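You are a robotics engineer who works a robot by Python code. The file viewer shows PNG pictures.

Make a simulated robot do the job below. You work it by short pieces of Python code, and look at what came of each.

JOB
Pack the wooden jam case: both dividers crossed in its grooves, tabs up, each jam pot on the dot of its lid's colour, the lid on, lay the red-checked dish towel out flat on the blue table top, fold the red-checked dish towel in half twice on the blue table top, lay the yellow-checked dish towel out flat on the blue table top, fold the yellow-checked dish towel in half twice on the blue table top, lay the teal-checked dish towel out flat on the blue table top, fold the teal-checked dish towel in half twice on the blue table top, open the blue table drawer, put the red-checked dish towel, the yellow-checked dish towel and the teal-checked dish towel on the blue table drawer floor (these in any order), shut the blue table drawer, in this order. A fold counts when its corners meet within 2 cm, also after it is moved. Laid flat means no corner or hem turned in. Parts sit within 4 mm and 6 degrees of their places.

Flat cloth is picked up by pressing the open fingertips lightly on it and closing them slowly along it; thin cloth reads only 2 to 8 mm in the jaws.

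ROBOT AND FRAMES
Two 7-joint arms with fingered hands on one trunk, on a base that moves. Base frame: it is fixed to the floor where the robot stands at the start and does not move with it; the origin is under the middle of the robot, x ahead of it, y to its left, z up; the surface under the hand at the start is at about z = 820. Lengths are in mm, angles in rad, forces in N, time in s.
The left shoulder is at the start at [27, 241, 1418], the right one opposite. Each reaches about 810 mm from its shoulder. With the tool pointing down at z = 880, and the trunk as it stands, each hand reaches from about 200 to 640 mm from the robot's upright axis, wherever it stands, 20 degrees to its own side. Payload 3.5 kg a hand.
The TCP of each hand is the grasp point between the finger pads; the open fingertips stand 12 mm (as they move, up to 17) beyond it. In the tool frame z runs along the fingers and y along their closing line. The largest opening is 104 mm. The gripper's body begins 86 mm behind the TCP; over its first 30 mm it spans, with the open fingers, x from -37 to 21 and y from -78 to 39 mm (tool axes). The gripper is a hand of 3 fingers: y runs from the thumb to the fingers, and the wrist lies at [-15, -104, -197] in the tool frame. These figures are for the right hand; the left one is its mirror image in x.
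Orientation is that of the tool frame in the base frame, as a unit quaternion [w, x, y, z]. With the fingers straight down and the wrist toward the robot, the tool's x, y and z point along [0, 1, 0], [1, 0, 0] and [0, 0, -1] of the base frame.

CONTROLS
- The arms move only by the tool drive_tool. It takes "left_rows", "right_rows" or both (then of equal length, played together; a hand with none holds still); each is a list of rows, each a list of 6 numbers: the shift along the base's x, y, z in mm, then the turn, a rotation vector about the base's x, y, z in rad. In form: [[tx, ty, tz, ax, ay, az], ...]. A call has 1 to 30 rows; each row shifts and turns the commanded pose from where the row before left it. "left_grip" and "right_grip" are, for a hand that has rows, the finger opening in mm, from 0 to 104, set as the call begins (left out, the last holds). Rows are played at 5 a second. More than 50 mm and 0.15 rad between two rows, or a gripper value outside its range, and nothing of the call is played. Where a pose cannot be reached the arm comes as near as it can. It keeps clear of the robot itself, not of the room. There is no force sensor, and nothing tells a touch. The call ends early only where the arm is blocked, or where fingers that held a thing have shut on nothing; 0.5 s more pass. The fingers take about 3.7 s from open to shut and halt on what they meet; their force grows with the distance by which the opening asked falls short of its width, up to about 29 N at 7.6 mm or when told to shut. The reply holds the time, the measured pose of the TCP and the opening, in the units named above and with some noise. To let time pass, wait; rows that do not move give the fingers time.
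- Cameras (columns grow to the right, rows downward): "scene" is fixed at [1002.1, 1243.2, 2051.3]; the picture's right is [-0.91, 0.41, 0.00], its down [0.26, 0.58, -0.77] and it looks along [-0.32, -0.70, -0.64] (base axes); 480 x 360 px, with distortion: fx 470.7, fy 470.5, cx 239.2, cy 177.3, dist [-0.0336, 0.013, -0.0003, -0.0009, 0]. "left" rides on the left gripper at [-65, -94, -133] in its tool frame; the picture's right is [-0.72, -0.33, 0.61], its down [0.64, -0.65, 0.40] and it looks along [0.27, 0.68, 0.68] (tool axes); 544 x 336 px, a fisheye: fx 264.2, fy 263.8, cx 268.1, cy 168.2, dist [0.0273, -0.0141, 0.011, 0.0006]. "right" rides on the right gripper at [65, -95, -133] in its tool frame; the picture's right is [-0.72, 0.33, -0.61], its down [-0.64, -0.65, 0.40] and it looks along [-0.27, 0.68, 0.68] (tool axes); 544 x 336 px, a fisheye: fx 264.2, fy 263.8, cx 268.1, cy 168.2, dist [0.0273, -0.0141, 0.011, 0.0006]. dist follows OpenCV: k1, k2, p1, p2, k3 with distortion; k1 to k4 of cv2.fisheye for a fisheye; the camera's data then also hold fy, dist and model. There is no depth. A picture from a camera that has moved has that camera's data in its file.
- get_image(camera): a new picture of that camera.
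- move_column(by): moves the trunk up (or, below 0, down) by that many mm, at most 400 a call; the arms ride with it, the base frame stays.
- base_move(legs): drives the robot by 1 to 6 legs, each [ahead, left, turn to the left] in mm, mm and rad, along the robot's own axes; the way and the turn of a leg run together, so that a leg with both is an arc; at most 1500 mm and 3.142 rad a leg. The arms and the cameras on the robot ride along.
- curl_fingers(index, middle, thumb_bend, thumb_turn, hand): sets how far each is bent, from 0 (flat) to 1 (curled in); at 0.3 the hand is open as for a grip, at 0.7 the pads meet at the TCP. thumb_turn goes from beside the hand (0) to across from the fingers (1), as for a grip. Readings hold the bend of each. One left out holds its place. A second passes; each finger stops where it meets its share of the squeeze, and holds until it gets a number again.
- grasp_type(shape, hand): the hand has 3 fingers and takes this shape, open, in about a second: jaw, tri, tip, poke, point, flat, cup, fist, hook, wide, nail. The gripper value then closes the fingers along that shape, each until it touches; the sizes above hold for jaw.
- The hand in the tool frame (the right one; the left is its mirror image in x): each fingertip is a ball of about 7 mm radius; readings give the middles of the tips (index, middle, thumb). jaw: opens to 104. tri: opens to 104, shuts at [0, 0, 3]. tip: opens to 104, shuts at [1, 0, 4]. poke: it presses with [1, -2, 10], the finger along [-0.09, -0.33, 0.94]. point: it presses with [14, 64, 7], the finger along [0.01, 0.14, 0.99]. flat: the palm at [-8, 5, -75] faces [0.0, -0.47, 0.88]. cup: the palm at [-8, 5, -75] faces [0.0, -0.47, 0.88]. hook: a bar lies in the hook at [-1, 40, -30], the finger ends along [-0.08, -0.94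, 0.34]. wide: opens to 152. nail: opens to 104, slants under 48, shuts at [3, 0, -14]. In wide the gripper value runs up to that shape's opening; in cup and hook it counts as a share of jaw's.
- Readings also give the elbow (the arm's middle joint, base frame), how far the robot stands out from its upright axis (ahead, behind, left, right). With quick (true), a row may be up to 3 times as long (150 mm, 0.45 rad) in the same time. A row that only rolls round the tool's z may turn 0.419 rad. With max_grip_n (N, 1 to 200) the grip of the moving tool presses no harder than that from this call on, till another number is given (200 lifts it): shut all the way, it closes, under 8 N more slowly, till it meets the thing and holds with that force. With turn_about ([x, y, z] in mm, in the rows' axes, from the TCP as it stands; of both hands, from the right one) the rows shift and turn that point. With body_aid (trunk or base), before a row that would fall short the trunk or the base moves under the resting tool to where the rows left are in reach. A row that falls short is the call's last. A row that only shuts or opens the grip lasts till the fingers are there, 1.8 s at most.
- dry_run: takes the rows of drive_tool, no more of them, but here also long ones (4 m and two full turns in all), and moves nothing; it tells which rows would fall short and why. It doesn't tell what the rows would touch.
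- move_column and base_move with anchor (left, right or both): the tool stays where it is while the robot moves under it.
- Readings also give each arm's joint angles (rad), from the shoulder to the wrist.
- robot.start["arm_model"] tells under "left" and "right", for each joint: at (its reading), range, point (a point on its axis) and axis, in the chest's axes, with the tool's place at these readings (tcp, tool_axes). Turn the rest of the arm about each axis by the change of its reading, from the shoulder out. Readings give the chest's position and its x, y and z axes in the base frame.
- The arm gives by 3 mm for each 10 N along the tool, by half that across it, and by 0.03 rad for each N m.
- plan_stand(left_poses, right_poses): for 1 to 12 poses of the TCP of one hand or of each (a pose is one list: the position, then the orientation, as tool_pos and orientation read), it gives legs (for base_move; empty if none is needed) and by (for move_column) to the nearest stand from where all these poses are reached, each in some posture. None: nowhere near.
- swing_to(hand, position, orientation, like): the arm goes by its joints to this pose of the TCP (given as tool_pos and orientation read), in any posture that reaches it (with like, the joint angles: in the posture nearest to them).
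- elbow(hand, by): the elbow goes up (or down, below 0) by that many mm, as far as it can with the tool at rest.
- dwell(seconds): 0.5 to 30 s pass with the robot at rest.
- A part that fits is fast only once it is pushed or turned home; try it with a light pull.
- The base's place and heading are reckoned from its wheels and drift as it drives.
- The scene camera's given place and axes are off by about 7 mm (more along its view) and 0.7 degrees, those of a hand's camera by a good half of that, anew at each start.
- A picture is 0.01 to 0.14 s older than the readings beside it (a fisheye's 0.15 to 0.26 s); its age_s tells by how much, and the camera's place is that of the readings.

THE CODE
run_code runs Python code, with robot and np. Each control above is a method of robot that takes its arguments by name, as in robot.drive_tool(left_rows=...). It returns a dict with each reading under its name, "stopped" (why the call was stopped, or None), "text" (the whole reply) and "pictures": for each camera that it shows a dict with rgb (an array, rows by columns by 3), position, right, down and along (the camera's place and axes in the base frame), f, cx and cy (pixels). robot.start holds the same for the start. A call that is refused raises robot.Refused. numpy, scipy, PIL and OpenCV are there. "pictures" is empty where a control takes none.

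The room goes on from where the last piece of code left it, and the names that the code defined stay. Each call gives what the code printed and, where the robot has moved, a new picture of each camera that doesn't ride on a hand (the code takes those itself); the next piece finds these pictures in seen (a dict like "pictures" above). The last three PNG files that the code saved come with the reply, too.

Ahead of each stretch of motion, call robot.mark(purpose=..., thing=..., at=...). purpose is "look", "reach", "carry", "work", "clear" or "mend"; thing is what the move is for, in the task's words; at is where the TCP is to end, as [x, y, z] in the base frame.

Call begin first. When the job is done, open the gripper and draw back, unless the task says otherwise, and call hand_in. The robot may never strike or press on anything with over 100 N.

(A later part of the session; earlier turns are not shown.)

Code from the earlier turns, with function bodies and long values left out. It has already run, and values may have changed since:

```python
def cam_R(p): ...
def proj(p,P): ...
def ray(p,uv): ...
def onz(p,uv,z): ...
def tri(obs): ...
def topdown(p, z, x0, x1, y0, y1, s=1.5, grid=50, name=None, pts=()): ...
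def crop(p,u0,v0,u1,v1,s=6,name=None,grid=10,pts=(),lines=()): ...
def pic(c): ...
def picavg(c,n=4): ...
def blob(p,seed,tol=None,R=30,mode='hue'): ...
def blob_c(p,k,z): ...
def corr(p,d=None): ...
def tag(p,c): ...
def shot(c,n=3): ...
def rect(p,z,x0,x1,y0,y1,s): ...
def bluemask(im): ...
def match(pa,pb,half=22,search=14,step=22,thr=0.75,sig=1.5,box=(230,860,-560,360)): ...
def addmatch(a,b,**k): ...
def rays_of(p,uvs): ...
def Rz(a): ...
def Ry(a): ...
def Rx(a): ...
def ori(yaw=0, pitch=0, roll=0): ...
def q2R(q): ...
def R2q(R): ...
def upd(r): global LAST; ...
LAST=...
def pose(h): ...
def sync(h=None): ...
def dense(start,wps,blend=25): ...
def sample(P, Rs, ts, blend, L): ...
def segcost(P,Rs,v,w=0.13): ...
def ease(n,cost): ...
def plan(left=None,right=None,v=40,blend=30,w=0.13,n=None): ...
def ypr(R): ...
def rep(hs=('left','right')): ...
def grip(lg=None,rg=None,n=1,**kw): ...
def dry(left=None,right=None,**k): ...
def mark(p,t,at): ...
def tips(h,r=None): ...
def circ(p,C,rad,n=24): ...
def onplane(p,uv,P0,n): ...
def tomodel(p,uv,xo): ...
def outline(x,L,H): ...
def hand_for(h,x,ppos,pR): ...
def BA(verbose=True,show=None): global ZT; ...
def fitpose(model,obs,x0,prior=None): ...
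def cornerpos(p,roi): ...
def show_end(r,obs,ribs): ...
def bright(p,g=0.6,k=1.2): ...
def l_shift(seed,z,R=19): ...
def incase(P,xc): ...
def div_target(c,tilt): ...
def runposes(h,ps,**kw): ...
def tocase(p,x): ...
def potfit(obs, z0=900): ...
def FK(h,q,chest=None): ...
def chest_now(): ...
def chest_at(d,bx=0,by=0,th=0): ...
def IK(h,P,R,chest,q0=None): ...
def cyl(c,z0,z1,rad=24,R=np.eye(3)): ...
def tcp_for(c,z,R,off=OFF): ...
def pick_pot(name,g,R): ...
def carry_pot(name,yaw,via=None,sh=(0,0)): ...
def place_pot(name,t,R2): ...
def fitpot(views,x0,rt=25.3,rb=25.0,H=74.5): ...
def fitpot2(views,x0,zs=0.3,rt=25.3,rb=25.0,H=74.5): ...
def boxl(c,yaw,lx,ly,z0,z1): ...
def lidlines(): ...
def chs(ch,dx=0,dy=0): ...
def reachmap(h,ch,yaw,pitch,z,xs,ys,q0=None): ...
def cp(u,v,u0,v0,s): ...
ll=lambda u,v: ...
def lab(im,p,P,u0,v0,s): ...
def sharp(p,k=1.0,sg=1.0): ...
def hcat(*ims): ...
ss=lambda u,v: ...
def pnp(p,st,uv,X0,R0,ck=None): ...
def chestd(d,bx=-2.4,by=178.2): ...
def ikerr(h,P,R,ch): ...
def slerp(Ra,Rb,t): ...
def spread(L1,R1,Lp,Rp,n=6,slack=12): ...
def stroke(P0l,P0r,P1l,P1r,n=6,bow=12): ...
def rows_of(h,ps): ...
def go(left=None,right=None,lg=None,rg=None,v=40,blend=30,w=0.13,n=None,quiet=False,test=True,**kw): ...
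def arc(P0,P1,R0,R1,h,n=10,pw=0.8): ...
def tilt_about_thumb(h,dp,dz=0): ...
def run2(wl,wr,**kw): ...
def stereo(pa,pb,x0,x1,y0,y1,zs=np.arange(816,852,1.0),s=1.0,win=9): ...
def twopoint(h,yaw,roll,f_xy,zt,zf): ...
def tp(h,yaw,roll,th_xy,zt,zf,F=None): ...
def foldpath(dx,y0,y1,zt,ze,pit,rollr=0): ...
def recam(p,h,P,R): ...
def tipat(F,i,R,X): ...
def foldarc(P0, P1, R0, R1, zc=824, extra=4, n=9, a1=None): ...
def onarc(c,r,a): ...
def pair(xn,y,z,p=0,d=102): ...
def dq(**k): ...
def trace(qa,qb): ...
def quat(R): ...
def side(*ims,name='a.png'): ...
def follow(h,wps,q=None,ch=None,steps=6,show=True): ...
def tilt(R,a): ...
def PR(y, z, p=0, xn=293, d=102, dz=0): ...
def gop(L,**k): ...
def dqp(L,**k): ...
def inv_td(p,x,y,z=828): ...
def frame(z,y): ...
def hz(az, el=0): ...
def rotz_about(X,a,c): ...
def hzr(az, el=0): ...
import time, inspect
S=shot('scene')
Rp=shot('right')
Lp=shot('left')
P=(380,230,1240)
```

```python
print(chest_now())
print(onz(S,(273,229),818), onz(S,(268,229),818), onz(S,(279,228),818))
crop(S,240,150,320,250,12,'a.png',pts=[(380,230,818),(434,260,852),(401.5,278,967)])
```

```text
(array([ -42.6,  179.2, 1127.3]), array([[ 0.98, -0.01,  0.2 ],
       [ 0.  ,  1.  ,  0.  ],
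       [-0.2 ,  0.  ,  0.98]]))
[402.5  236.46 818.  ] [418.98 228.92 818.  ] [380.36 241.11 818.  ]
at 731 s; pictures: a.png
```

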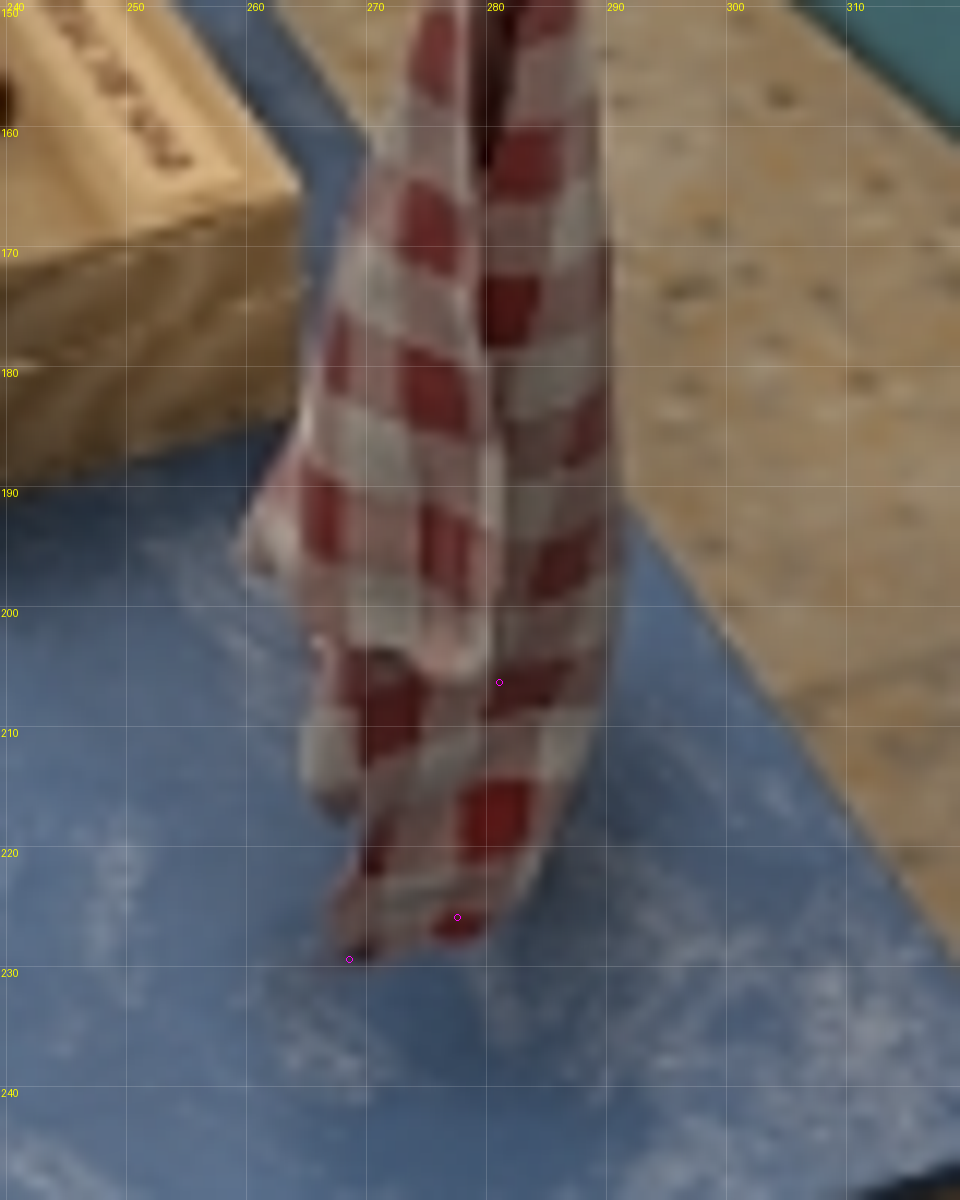

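```python
q00=np.array(LAST['left_joint angles'])
def trace(h,q,wps,ch,steps=4):
    out=[]
    p0,R0=wps[0]
    q,e,el=IK(h,np.array(p0,float),R0,ch,q)
    for P,R in wps[1:]:
        P=np.array(P,float)
        for s in np.linspace(0,1,steps+1)[1:]:
            q,e,el=IK(h,np.array(p0)*(1-s)+P*s,slerp(R0,R,s),ch,q)
        out.append((q.copy(),e,el)); p0,R0=P,R
    return out
for d in (0,100):
    ch=chestd(d,-113.2,175.5)
    for P in [(380,230,1335),(300,230,1335),(300,130,1335),(230,130,1335),(380,130,1335)]:
        for pit in (-28,0):
            wps=[((380,230,1335),ori(-135,20,18))]+[(P,ori(y,pit,0)) for y in (-170,-200,-220,-240,-260)]
            o=trace('left',q00,wps,ch)
            print(d,P,pit,[int(e) for q,e,el in o],o[2][0],o[2][2].round())
```

```text
0 (380, 230, 1335) -28 [0, 0, 0, 21, 70] [ 1.8   0.16 -1.41  1.16  1.74 -1.98 -2.78] [ 209.  435. 1484.]
0 (380, 230, 1335) 0 [26, 36, 45, 64, 91] [ 2.05 -0.12 -2.11  0.84  2.32 -1.98 -2.97] [ 186.  356. 1537.]
0 (300, 230, 1335) -28 [0, 0, 0, 0, 28] [ 1.76  0.28 -1.33  1.59  1.85 -1.98 -2.45] [ 206.  472. 1475.]
0 (300, 230, 1335) 0 [0, 0, 5, 24, 52] [ 2.19 -0.14 -2.25  1.03  2.58 -1.98 -2.97] [ 168.  351. 1569.]
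0 (300, 130, 1335) -28 [0, 0, 0, 0, 23] [ 1.77 -0.05 -1.31  1.28  1.78 -1.98 -2.44] [ 208.  374. 1477.]
0 (300, 130, 1335) 0 [1, 22, 27, 38, 60] [ 2.14 -0.37 -2.23  0.77  2.67 -1.98 -2.93] [ 155.  285. 1546.]
0 (230, 130, 1335) -28 [0, 0, 0, 0, 0] [ 1.73 -0.02 -1.25  1.58  1.86 -1.98 -2.15] [ 211.  383. 1467.]
0 (230, 130, 1335) 0 [0, 0, 1, 7, 28] [ 2.21 -0.37 -2.15  0.95  2.75 -1.98 -2.77] [ 144.  284. 1564.]
0 (380, 130, 1335) -28 [0, 0, 0, 22, 67] [ 1.81 -0.21 -1.38  0.73  1.66 -1.98 -2.85] [ 194.  324. 1487.]
0 (380, 130, 1335) 0 [47, 61, 64, 77, 100] [ 2.01 -0.37 -2.12  0.55  2.39 -1.98 -2.97] [ 169.  284. 1516.]
100 (380, 230, 1335) -28 [0, 0, 0, 30, 76] [ 2.2   0.09 -1.69  0.99  2.11 -1.98 -2.9 ] [ 190.  416. 1475.]
100 (380, 230, 1335) 0 [45, 58, 65, 84, 110] [ 2.36 -0.09 -2.19  0.93  2.52 -1.98 -2.97] [ 166.  366. 1502.]
100 (300, 230, 1335) -28 [0, 0, 0, 0, 37] [ 2.17  0.25 -1.48  1.43  2.15 -1.98 -2.53] [ 189.  464. 1469.]
100 (300, 230, 1335) 0 [9, 30, 33, 50, 75] [ 2.52 -0.1  -2.28  1.14  2.75 -1.98 -2.97] [ 136.  364. 1534.]
100 (300, 130, 1335) -28 [0, 0, 0, 0, 32] [ 2.17 -0.08 -1.47  1.1   2.12 -1.98 -2.54] [ 187.  364. 1470.]
100 (300, 130, 1335) 0 [20, 46, 50, 61, 81] [ 2.47 -0.33 -2.26  0.88  2.83 -1.98 -2.96] [ 132.  298. 1510.]
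100 (230, 130, 1335) -28 [0, 0, 0, 0, 0] [ 2.12 -0.03 -1.29  1.41  2.15 -1.98 -2.22] [ 195.  380. 1462.]
100 (230, 130, 1335) 0 [0, 22, 31, 35, 53] [ 2.5  -0.25 -2.04  1.08  2.83 -1.98 -2.73] [ 128.  316. 1525.]
100 (380, 130, 1335) -28 [8, 4, 6, 31, 72] [ 2.22 -0.28 -1.8   0.55  2.21 -1.98 -2.97] [ 172.  306. 1465.]
100 (380, 130, 1335) 0 [60, 78, 82, 95, 116] [ 2.33 -0.33 -2.22  0.66  2.64 -1.98 -2.97] [ 158.  298. 1480.]
at 731 s; pictures: none, as the robot has not moved
```

```python
for d in (190,150):
    ch=chestd(d,-113.2,175.5)
    for P in [(300,180,1340),(260,180,1340),(230,180,1340),(260,130,1340)]:
        for pit in (-28,-20):
            wps=[((380,230,1340),ori(-135,20,18))]+[(P,ori(y,pit,0)) for y in (-170,-200,-230,-245,-260)]
            o=trace('left',q00,wps,ch)
            print(d,P,pit,[int(e) for q,e,el in o],o[3][0],o[3][2].round())
ch=chestd(190,-113.2,175.5)
for az in (120,135,150,165):
    print(az,IK('right',np.array([300,140,1065.]),hzr(az),ch))
```

```text
190 (300, 180, 1340) -28 [0, 0, 5, 26, 54] [ 2.48  0.12 -1.56  1.23  2.29 -1.98 -2.97] [ 159.  423. 1442.]
190 (300, 180, 1340) -20 [9, 18, 26, 44, 69] [ 2.54  0.07 -1.67  1.22  2.37 -1.98 -2.97] [ 148.  410. 1453.]
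190 (260, 180, 1340) -28 [0, 0, 0, 11, 38] [ 2.56  0.12 -1.61  1.28  2.42 -1.98 -2.97] [ 141.  424. 1458.]
190 (260, 180, 1340) -20 [0, 9, 14, 30, 53] [ 2.62  0.08 -1.71  1.28  2.49 -1.98 -2.97] [ 130.  410. 1467.]
190 (230, 180, 1340) -28 [0, 0, 0, 1, 26] [ 2.63  0.12 -1.64  1.32  2.51 -1.98 -2.97] [ 126.  423. 1470.]
190 (230, 180, 1340) -20 [0, 3, 6, 20, 42] [ 2.69  0.07 -1.73  1.32  2.57 -1.98 -2.97] [ 115.  410. 1478.]
190 (260, 130, 1340) -28 [0, 0, 0, 13, 37] [ 2.56 -0.04 -1.6   1.12  2.42 -1.98 -2.97] [ 140.  376. 1456.]
190 (260, 130, 1340) -20 [4, 16, 19, 33, 54] [ 2.61 -0.07 -1.7   1.12  2.49 -1.98 -2.97] [ 129.  366. 1463.]
150 (300, 180, 1340) -28 [0, 0, 0, 14, 44] [ 2.36  0.12 -1.54  1.27  2.22 -1.98 -2.97] [ 172.  423. 1461.]
150 (300, 180, 1340) -20 [0, 1, 11, 31, 57] [ 2.43  0.07 -1.65  1.25  2.3  -1.98 -2.97] [ 160.  407. 1474.]
150 (260, 180, 1340) -28 [0, 0, 0, 0, 26] [ 2.43  0.12 -1.56  1.34  2.33 -1.98 -2.95] [ 159.  425. 1475.]
150 (260, 180, 1340) -20 [0, 0, 0, 15, 40] [ 2.51  0.06 -1.69  1.31  2.42 -1.98 -2.97] [ 144.  407. 1490.]
150 (230, 180, 1340) -28 [0, 0, 0, 0, 13] [ 2.41  0.15 -1.47  1.45  2.35 -1.98 -2.82] [ 160.  433. 1474.]
150 (230, 180, 1340) -20 [0, 0, 0, 4, 28] [ 2.57  0.06 -1.72  1.35  2.51 -1.98 -2.97] [ 131.  405. 1502.]
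150 (260, 130, 1340) -28 [0, 0, 0, 0, 26] [ 2.44 -0.05 -1.57  1.16  2.34 -1.98 -2.96] [ 155.  374. 1475.]
150 (260, 130, 1340) -20 [0, 0, 3, 18, 41] [ 2.5  -0.09 -1.69  1.14  2.43 -1.98 -2.97] [ 142.  360. 1485.]
120 (array([ 0.69,  0.77, -0.83,  1.82,  2.39, -0.69,  0.14]), np.float64(0.001499518848610231), array([  90.53, -259.05, 1042.22]))
135 (array([ 0.83,  0.63, -0.87,  1.56,  2.44, -1.06,  0.09]), np.float64(0.0008208499634300704), array([ 130.39, -225.11, 1044.91]))
150 (array([ 0.96,  0.46, -0.89,  1.26,  2.44, -1.41,  0.05]), np.float64(0.00034893292009653963), array([ 170.19, -178.17, 1054.34]))
165 (array([ 1.1 ,  0.25, -0.92,  0.9 ,  2.41, -1.77, -0.02]), np.float64(0.0005901170554072116), array([ 205.42, -117.37, 1075.73]))
at 731 s; pictures: none, as the robot has not moved
```

```python
mark('carry','red-checked dish towel',[260,170,1340])
r=upd(robot.move_column(by=140)); sync(); rep()
print(chest_now()[0])
Lw=[((340,215,1350),ori(-165,-15,5)),((290,190,1340),ori(-205,-28,0)),((260,170,1340),ori(-240,-28,0))]
Rw=[((430,0,1130),hzr(125)),((400,70,1072),hzr(150))]
print(dq(left=Lw,right=Rw,v=30))
```

```text
left [ 380.3  230.4 1331.4] [-135.2   19.9   18.3] w 0.0 err [0. 0. 0.] [0. 0. 0.] q [2.03, 0.09, -0.89, 0.43, 2.24, -2.01, -1.47] elb [226.0, 425.0, 1334.0]
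right [ 451.3  -50.7 1140.1] [30.9 32.7 74.3] w 24.8 err [0. 0. 0.] [0. 0. 0.] q [1.15, 0.61, -0.52, 0.78, 2.47, -1.53, -0.5] elb [182.0, -221.0, 1105.0]
[ -71.1  178.9 1218. ]
left hand would fall short: row 2, 3, 4, 5, 6, 7, 8, 9, 10, 11, 12, 13, 14, 15, 16, 17 (row 2: joint 6 at its end (1 is at the shoulder); short by 6.0 mm and 0.122 rad; another posture of the arm reac | right hand would fall short: row 17 (row 17: the arm is stretched; short by 11.0 mm and 0.052 rad; the last pose is in reach with the trunk moved by -100.0 mm; with body_aid the robot looks for a plac
at 733 s; pictures: scene
```

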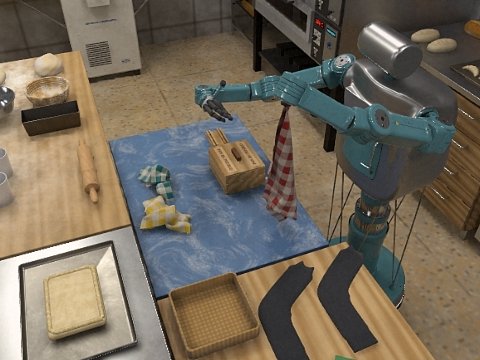

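```python
for yaw,P in [(-230,(250,170,1335)),(-240,(235,170,1335)),(-240,(220,170,1335))]:
    Lw=[((320,215,1332),ori(-135,-10,10)),((270,190,1335),ori(-170,-30,0)),(P,ori(yaw,-30,0))]
    Rw=[((410,0,1110),hzr(125)),((370,70,1068),hzr(148))]
    print(yaw,P,dq(left=Lw,right=Rw,v=30))
S=shot('scene');crop(S,230,80,340,240,6,'a.png')
```

```text
-230 (250, 170, 1335) every row is in reach
-240 (235, 170, 1335) every row is in reach
-240 (220, 170, 1335) every row is in reach
at 737 s; pictures: scene, a.png
```

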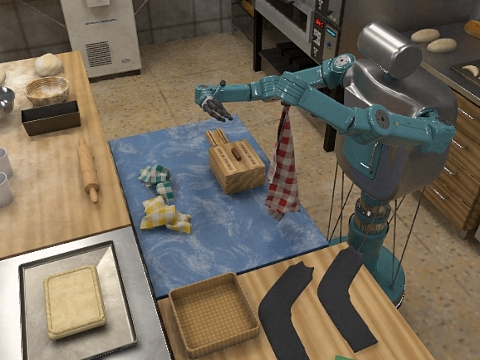

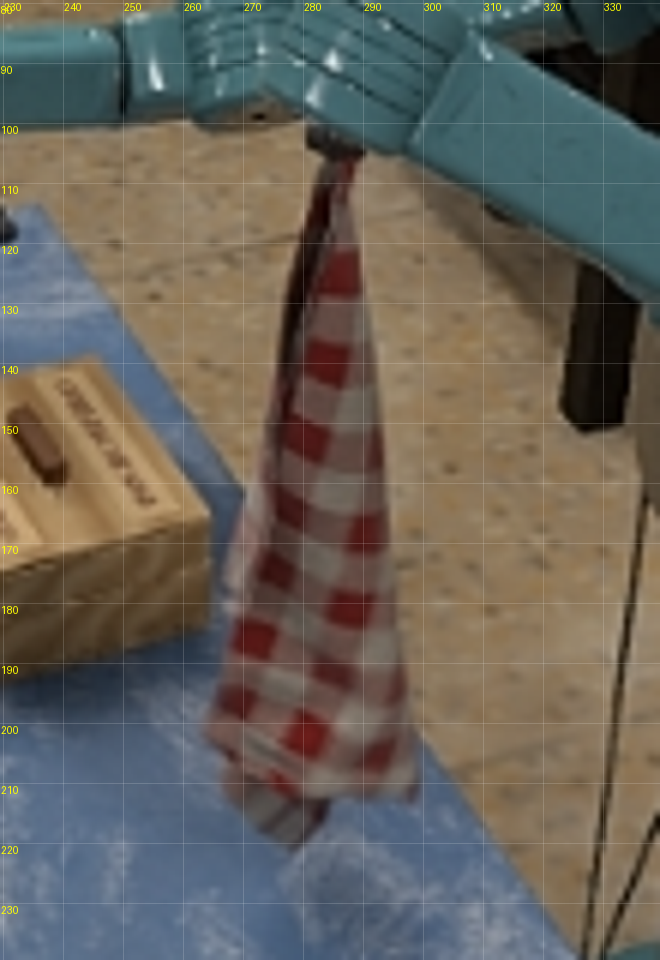

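```python
upd(robot.dwell(seconds=6))
ims=[]
for i in range(4):
    S=shot('scene',n=1); ims.append(crop(S,250,90,320,230,5,None)); time.sleep(0.35)
side(*ims,name='a.png')
Rp=shot('right',n=1);Lp=shot('left',n=1)
crop(Rp,0,0,544,336,2,'c.png');crop(Lp,0,0,544,336,2,'b.png')
```

```text
at 743 s; pictures: scene, a.png, c.png, b.png
```

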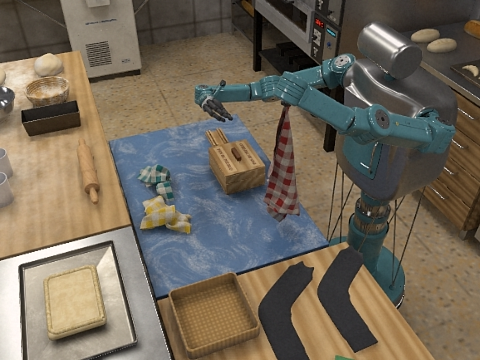

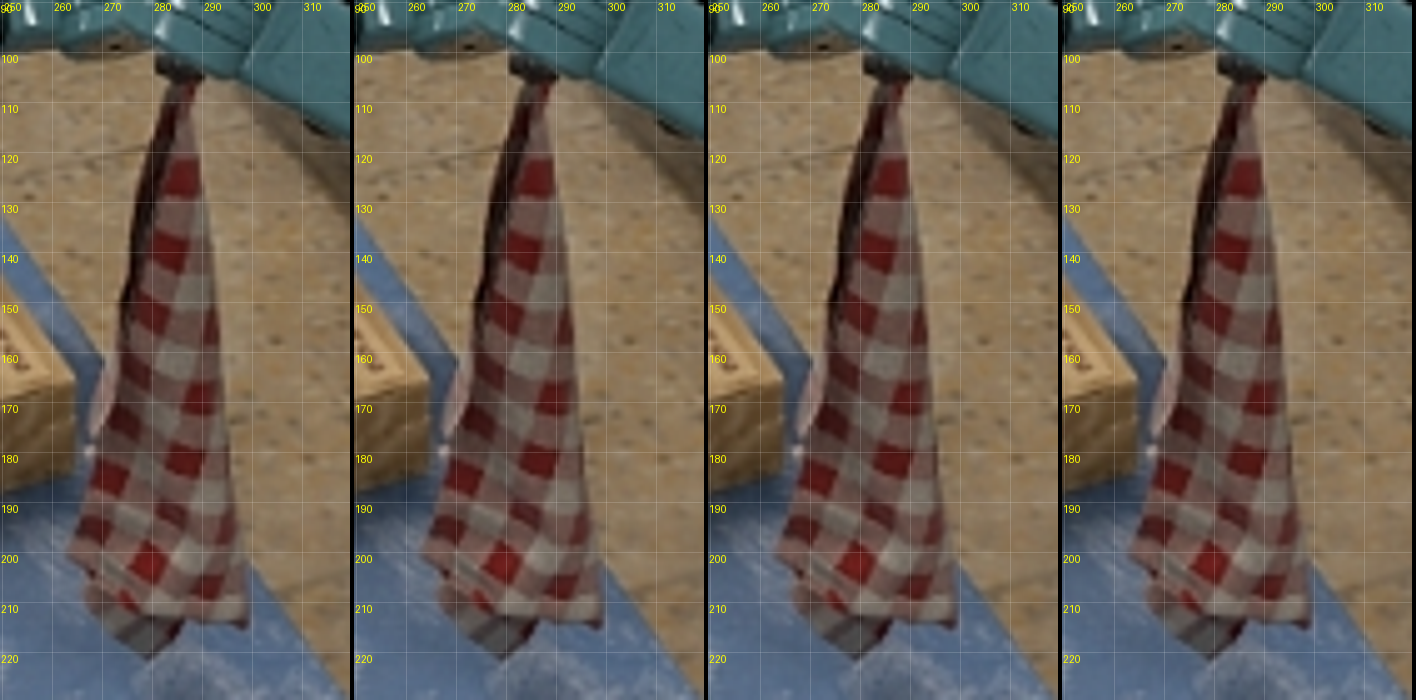

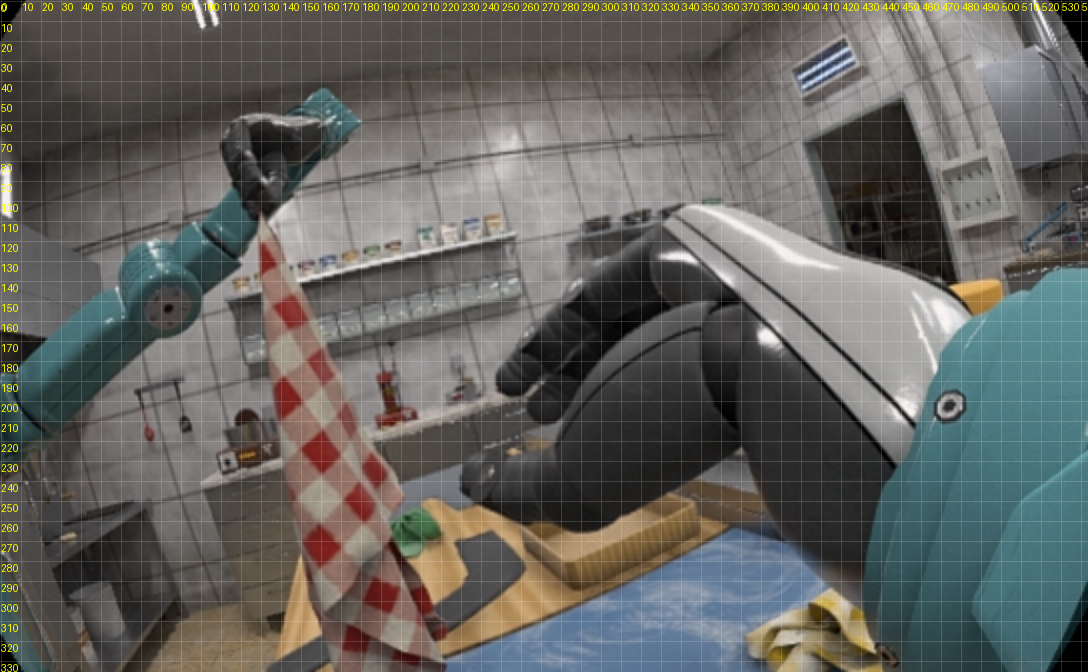

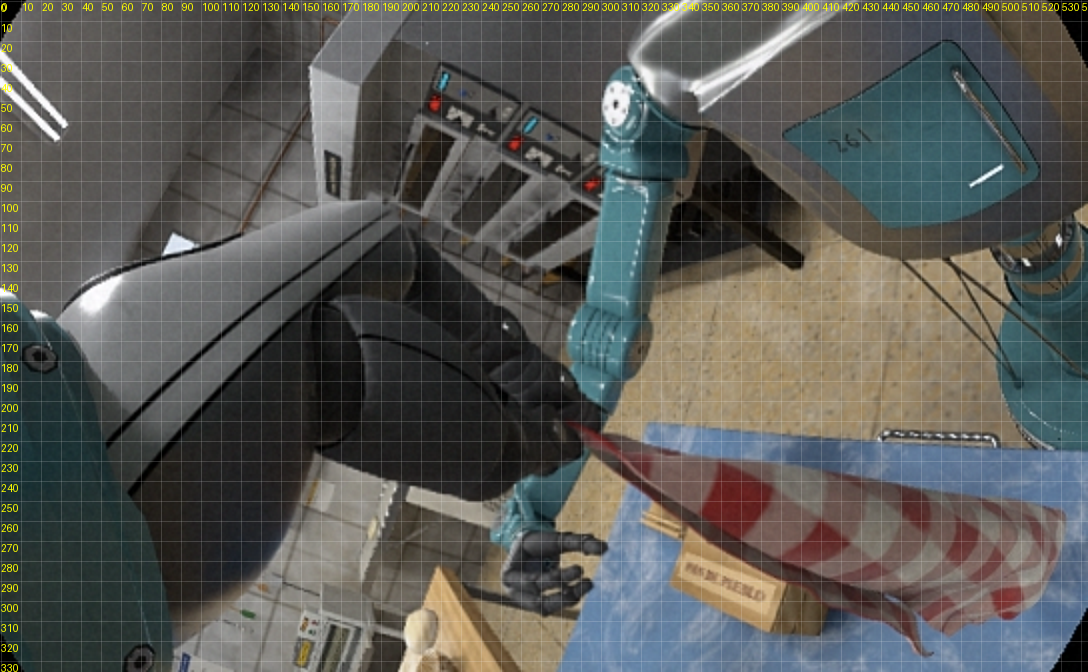

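```python
S=shot('scene');Rp=shot('right');Lp=shot('left')
X,e=tri([(Rp,(202,247)),(Lp,(467,327)),(S,(267.3,180))]);print(X,e)
side(crop(Rp,150,190,230,300,8,None,pts=[X]),crop(Lp,410,270,490,336,10,None,pts=[X]),name='a.png')
```

```text
[ 437.7  243.8 1064.3] [[-0.1, -0.8], [-3.3, -0.1], [0.7, 1.2]]
at 743 s; pictures: a.png
```

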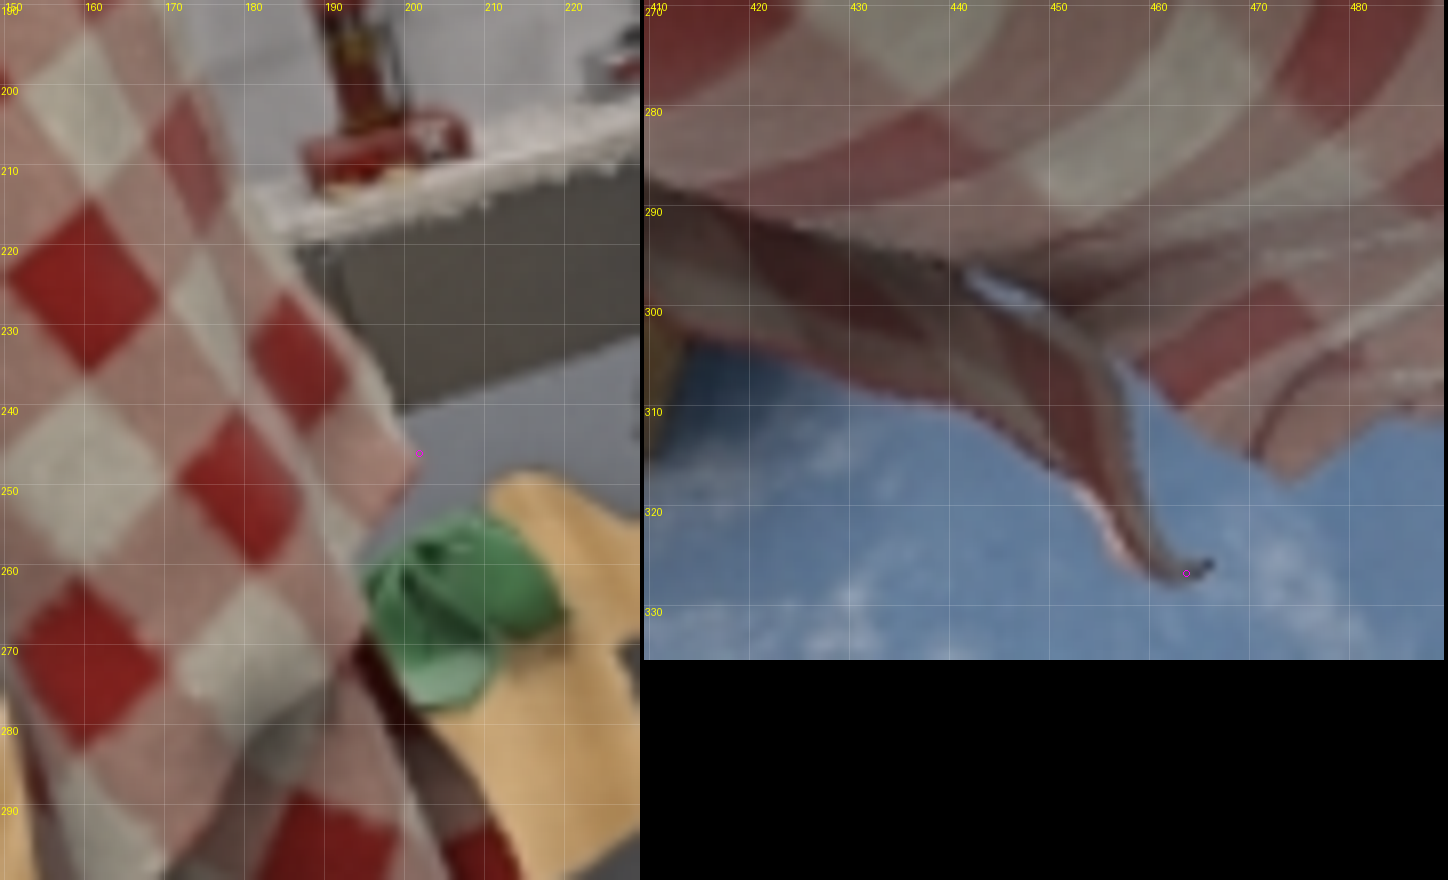

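```python
Lw=[((335,220,1333),ori(-145,-10,10)),((305,205,1335),ori(-175,-27,0)),((290,200,1335),ori(-205,-28,0))]
Rw=[((425,10,1105),hzr(122)),((395,72,1068),hzr(135))]
print(dq(left=Lw,right=Rw,v=25))
mark('reach','red-checked dish towel',[395,72,1068])
go(left=Lw,right=Rw,v=25,w=0.09,rg=22)
upd(robot.dwell(seconds=7))
S=shot('scene');Rp=shot('right');Lp=shot('left')
crop(Rp,0,0,544,336,2,'c.png');crop(Lp,0,0,544,336,2,'b.png');crop(S,230,60,360,240,5,'a.png')
```

```text
every row is in reach
t 747.3 rows 20 stopped None
left [ 288.6  201.2 1335.9] [155.1 -27.9   0.1] w 0.0 err [-1.4  1.2  0.9] [-0.1  0.1  0.1] q [2.6, 0.03, -1.78, 1.03, 2.55, -2.02, -2.49] elb [137.0, 402.0, 1451.0]
right [ 394.2   71.9 1069.8] [45.1  0.2 89.6] w 22.5 err [-0.8 -0.1  1.8] [-0.2 -0.4  0.1] q [1.05, 0.49, -0.76, 0.96, 2.42, -1.48, 0.01] elb [184.0, -184.0, 1068.9]
at 754 s; pictures: scene, c.png, b.png, a.png
```

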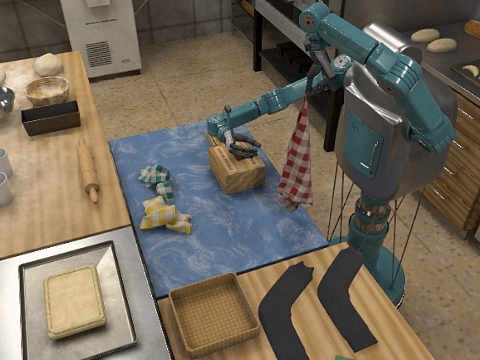

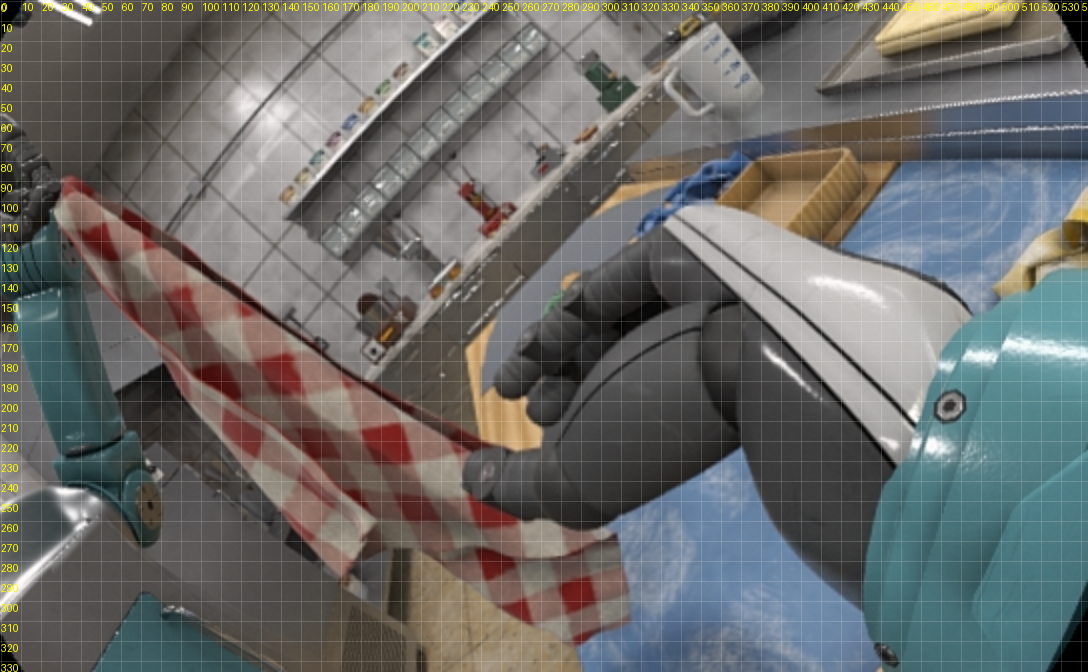

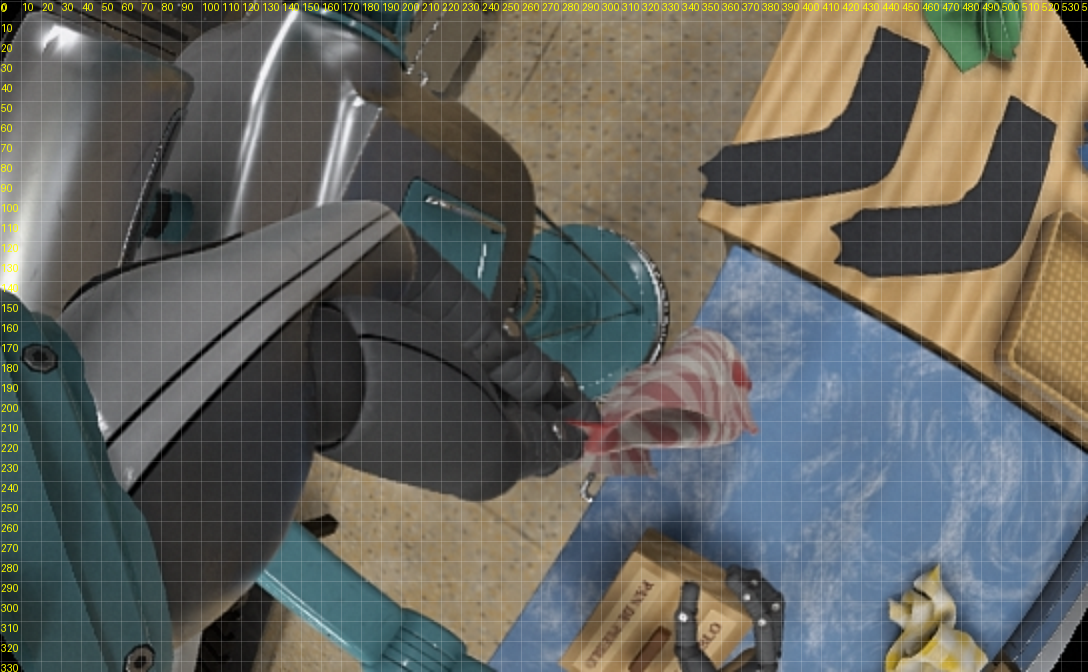

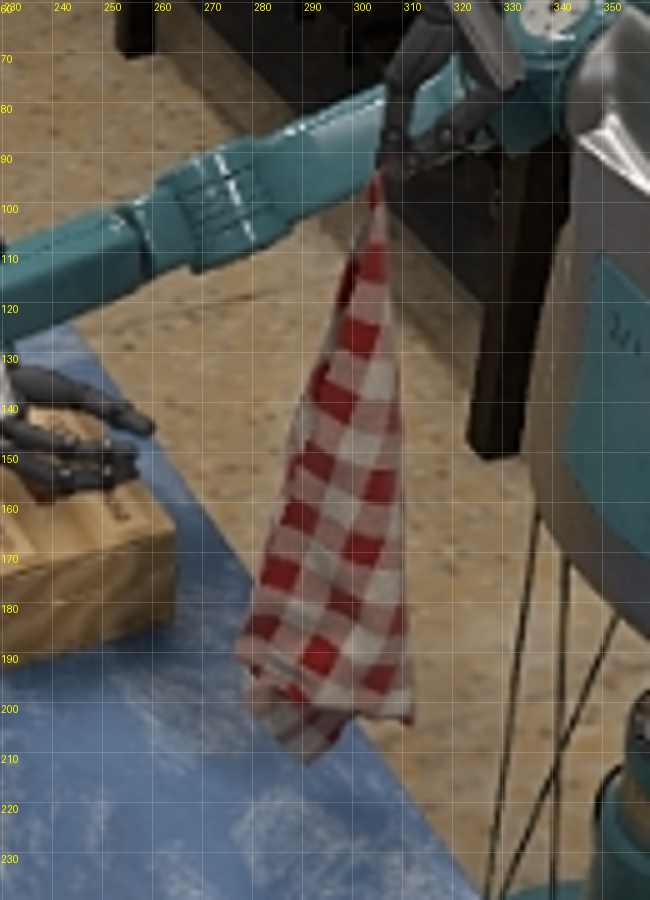

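```python
R2=shot('right');L2=shot('left')
print(np.abs(R2['rgb'].astype(float)-Rp['rgb']).mean(), LAST['t'])
pts=[onz(R2,(187,262),z) for z in (1040,1060,1080)]
print(pts)
side(crop(R2,120,200,240,310,7,None),crop(L2,280,150,390,260,7,None,pts=pts),name='a.png')
```

```text
3.552276639822596 754.4
[array([ 261.76,  211.61, 1040.  ]), array([ 295.55,  146.73, 1060.  ]), array([ 329.34,   81.86, 1080.  ])]
at 754 s; pictures: a.png
```

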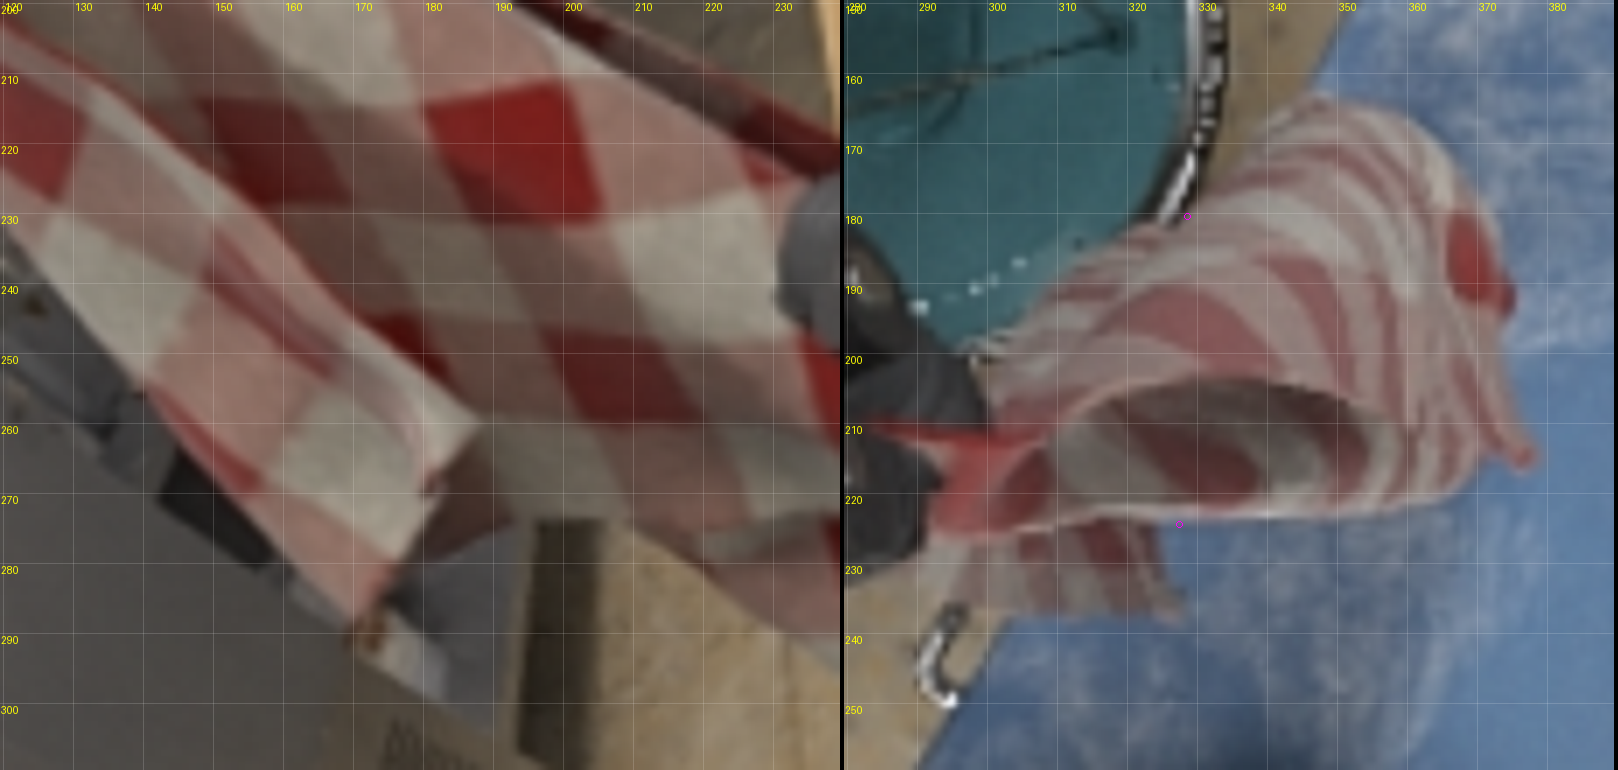

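```python
X,e=tri([(R2,(187.5,260)),(L2,(328,238.3))]);print(X,e)
def epi(pa,uv,pb,d0=100,d1=300,n=9):
    o,d=ray(pa,uv) if isinstance(ray(pa,uv),tuple) else (np.array(pa['position']),ray(pa,uv))
    return [np.array(o)+np.array(d)*t for t in np.linspace(d0,d1,n)]
E1=epi(R2,(171,288),L2,140,260,13); E2=epi(R2,(165,241),L2,140,260,13)
print(np.array(E1).round()); 
side(crop(R2,100,170,240,310,6,None,pts=[X]),crop(L2,270,190,350,260,10,None,pts=E1+E2+[X]),name='a.png')
```

```text
[ 307.5  127.9 1066.8] [[0.1, -0.1], [-0.1, -0.0]]
[[ 345.   18. 1097.]
 [ 340.   26. 1094.]
 [ 334.   33. 1091.]
 [ 329.   41. 1089.]
 [ 323.   49. 1086.]
 [ 318.   57. 1083.]
 [ 312.   65. 1081.]
 [ 307.   73. 1078.]
 [ 302.   81. 1075.]
 [ 296.   89. 1073.]
 [ 291.   97. 1070.]
 [ 285.  105. 1067.]
 [ 280.  113. 1065.]]
at 754 s; pictures: a.png
```

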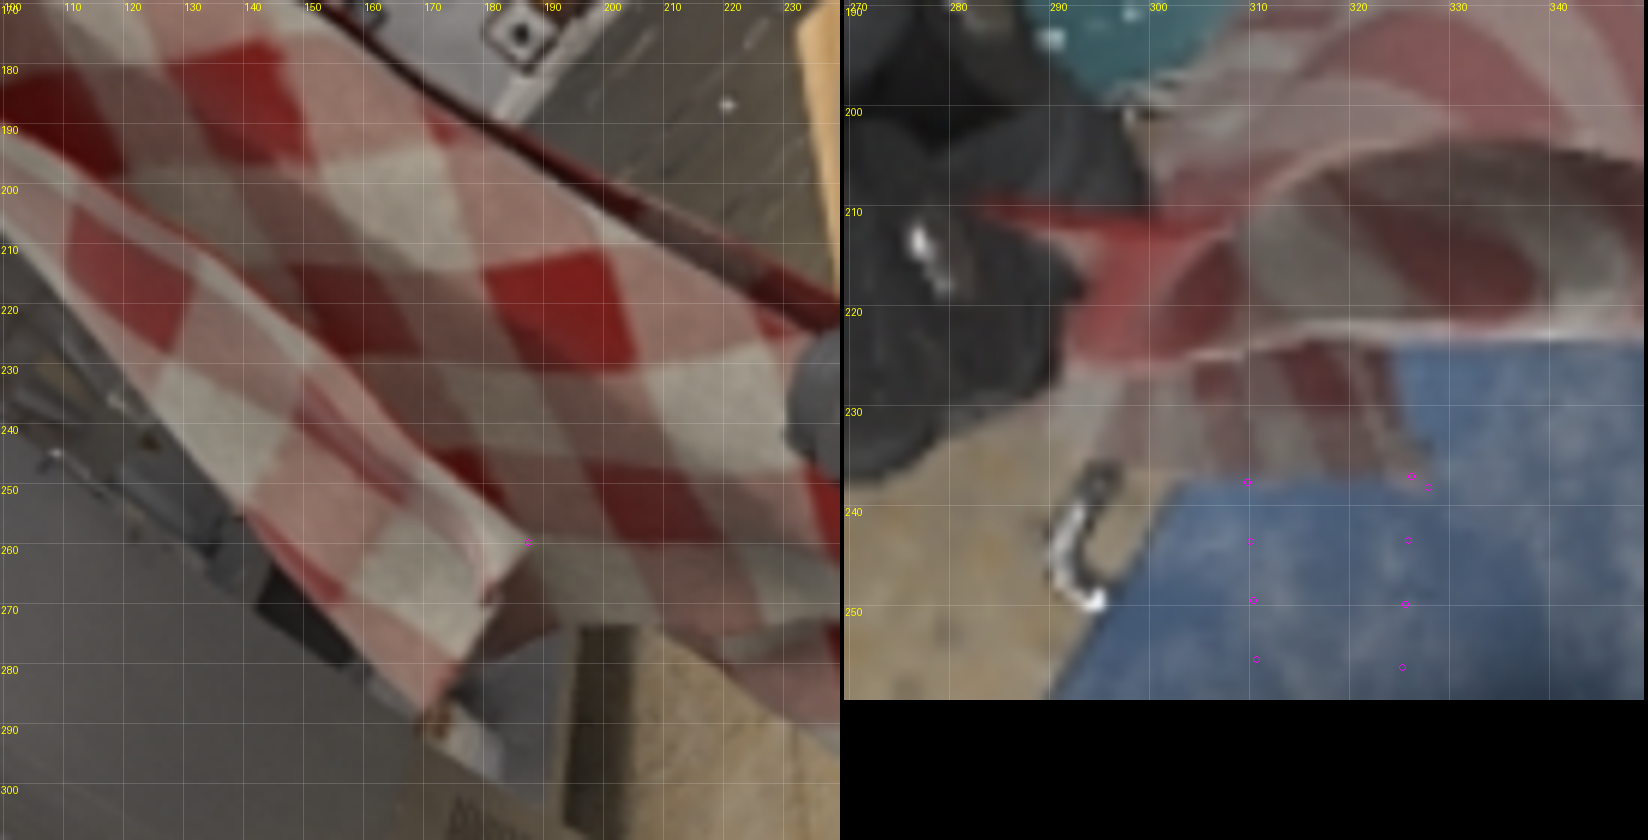

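```python
S=shot('scene',n=5)
# crest seen in right cam as boundary of the dark-red strip; in left cam as the bright line v~222
for uv in [(120,138),(150,169),(180,190),(205,206),(225,219)]:
    E=epi(R2,uv,L2,150,420,271)
    best=min(E,key=lambda X:abs(proj(L2,X)[1]-222.3)); print(uv,best.round(),np.round(proj(L2,best)),np.round(proj(S,best)))
for uv in [(130,210),(150,226),(165,241),(178,252)]:
    E=epi(R2,uv,L2,200,320,13)
    print(uv,[(tuple(X.round().astype(int)),tuple(np.round(proj(L2,X)).astype(int))) for X in E[3:9]])
crop(R2,0,60,330,336,5,'a.png')
```

```text
(120, 138) [ 337.  196. 1198.] [358. 222.] [291. 132.]
(150, 169) [ 336.  187. 1149.] [357. 222.] [289. 143.]
(180, 190) [ 341.  183. 1109.] [360. 223.] [286. 152.]
(205, 206) [ 346.  180. 1078.] [363. 222.] [284. 160.]
(225, 219) [ 350.  177. 1052.] [365. 222.] [282. 165.]
(130, 210) [((np.int64(320), np.int64(113), np.int64(1137)), (np.int64(322), np.int64(262))), ((np.int64(315), np.int64(122), np.int64(1137)), (np.int64(322), np.int64(255))), ((np.int64(311), np.int64(131), np.int64(1137)), (np.int64(322), np.int64(248))), ((np.int64(307), np.int64(140), np.int64(1137)), (np.int64(322), np.int64(241))), ((np.int64(302), np.int64(149), np.int64(1137)), (np.int64(323), np.int64(234))), ((np.int64(298), np.int64(158), np.int64(1137)), (np.int64(323), np.int64(227)))]
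(150, 226) [((np.int64(320), np.int64(112), np.int64(1116)), (np.int64(325), np.int64(258))), ((np.int64(316), np.int64(121), np.int64(1115)), (np.int64(325), np.int64(252))), ((np.int64(311), np.int64(130), np.int64(1114)), (np.int64(325), np.int64(245))), ((np.int64(307), np.int64(139), np.int64(1113)), (np.int64(326), np.int64(238))), ((np.int64(303), np.int64(148), np.int64(1112)), (np.int64(326), np.int64(232))), ((np.int64(298), np.int64(157), np.int64(1111)), (np.int64(326), np.int64(225)))]
(165, 241) [((np.int64(319), np.int64(109), np.int64(1098)), (np.int64(325), np.int64(256))), ((np.int64(315), np.int64(118), np.int64(1097)), (np.int64(326), np.int64(250))), ((np.int64(310), np.int64(127), np.int64(1095)), (np.int64(326), np.int64(244))), ((np.int64(306), np.int64(136), np.int64(1093)), (np.int64(326), np.int64(237))), ((np.int64(301), np.int64(144), np.int64(1092)), (np.int64(327), np.int64(231))), ((np.int64(297), np.int64(153), np.int64(1090)), (np.int64(327), np.int64(224)))]
(178, 252) [((np.int64(319), np.int64(106), np.int64(1084)), (np.int64(326), np.int64(255))), ((np.int64(315), np.int64(115), np.int64(1082)), (np.int64(327), np.int64(249))), ((np.int64(311), np.int64(124), np.int64(1080)), (np.int64(327), np.int64(243))), ((np.int64(306), np.int64(132), np.int64(1078)), (np.int64(327), np.int64(237))), ((np.int64(302), np.int64(141), np.int64(1075)), (np.int64(328), np.int64(231))), ((np.int64(297), np.int64(150), np.int64(1073)), (np.int64(328), np.int64(225)))]
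at 754 s; pictures: a.png
```

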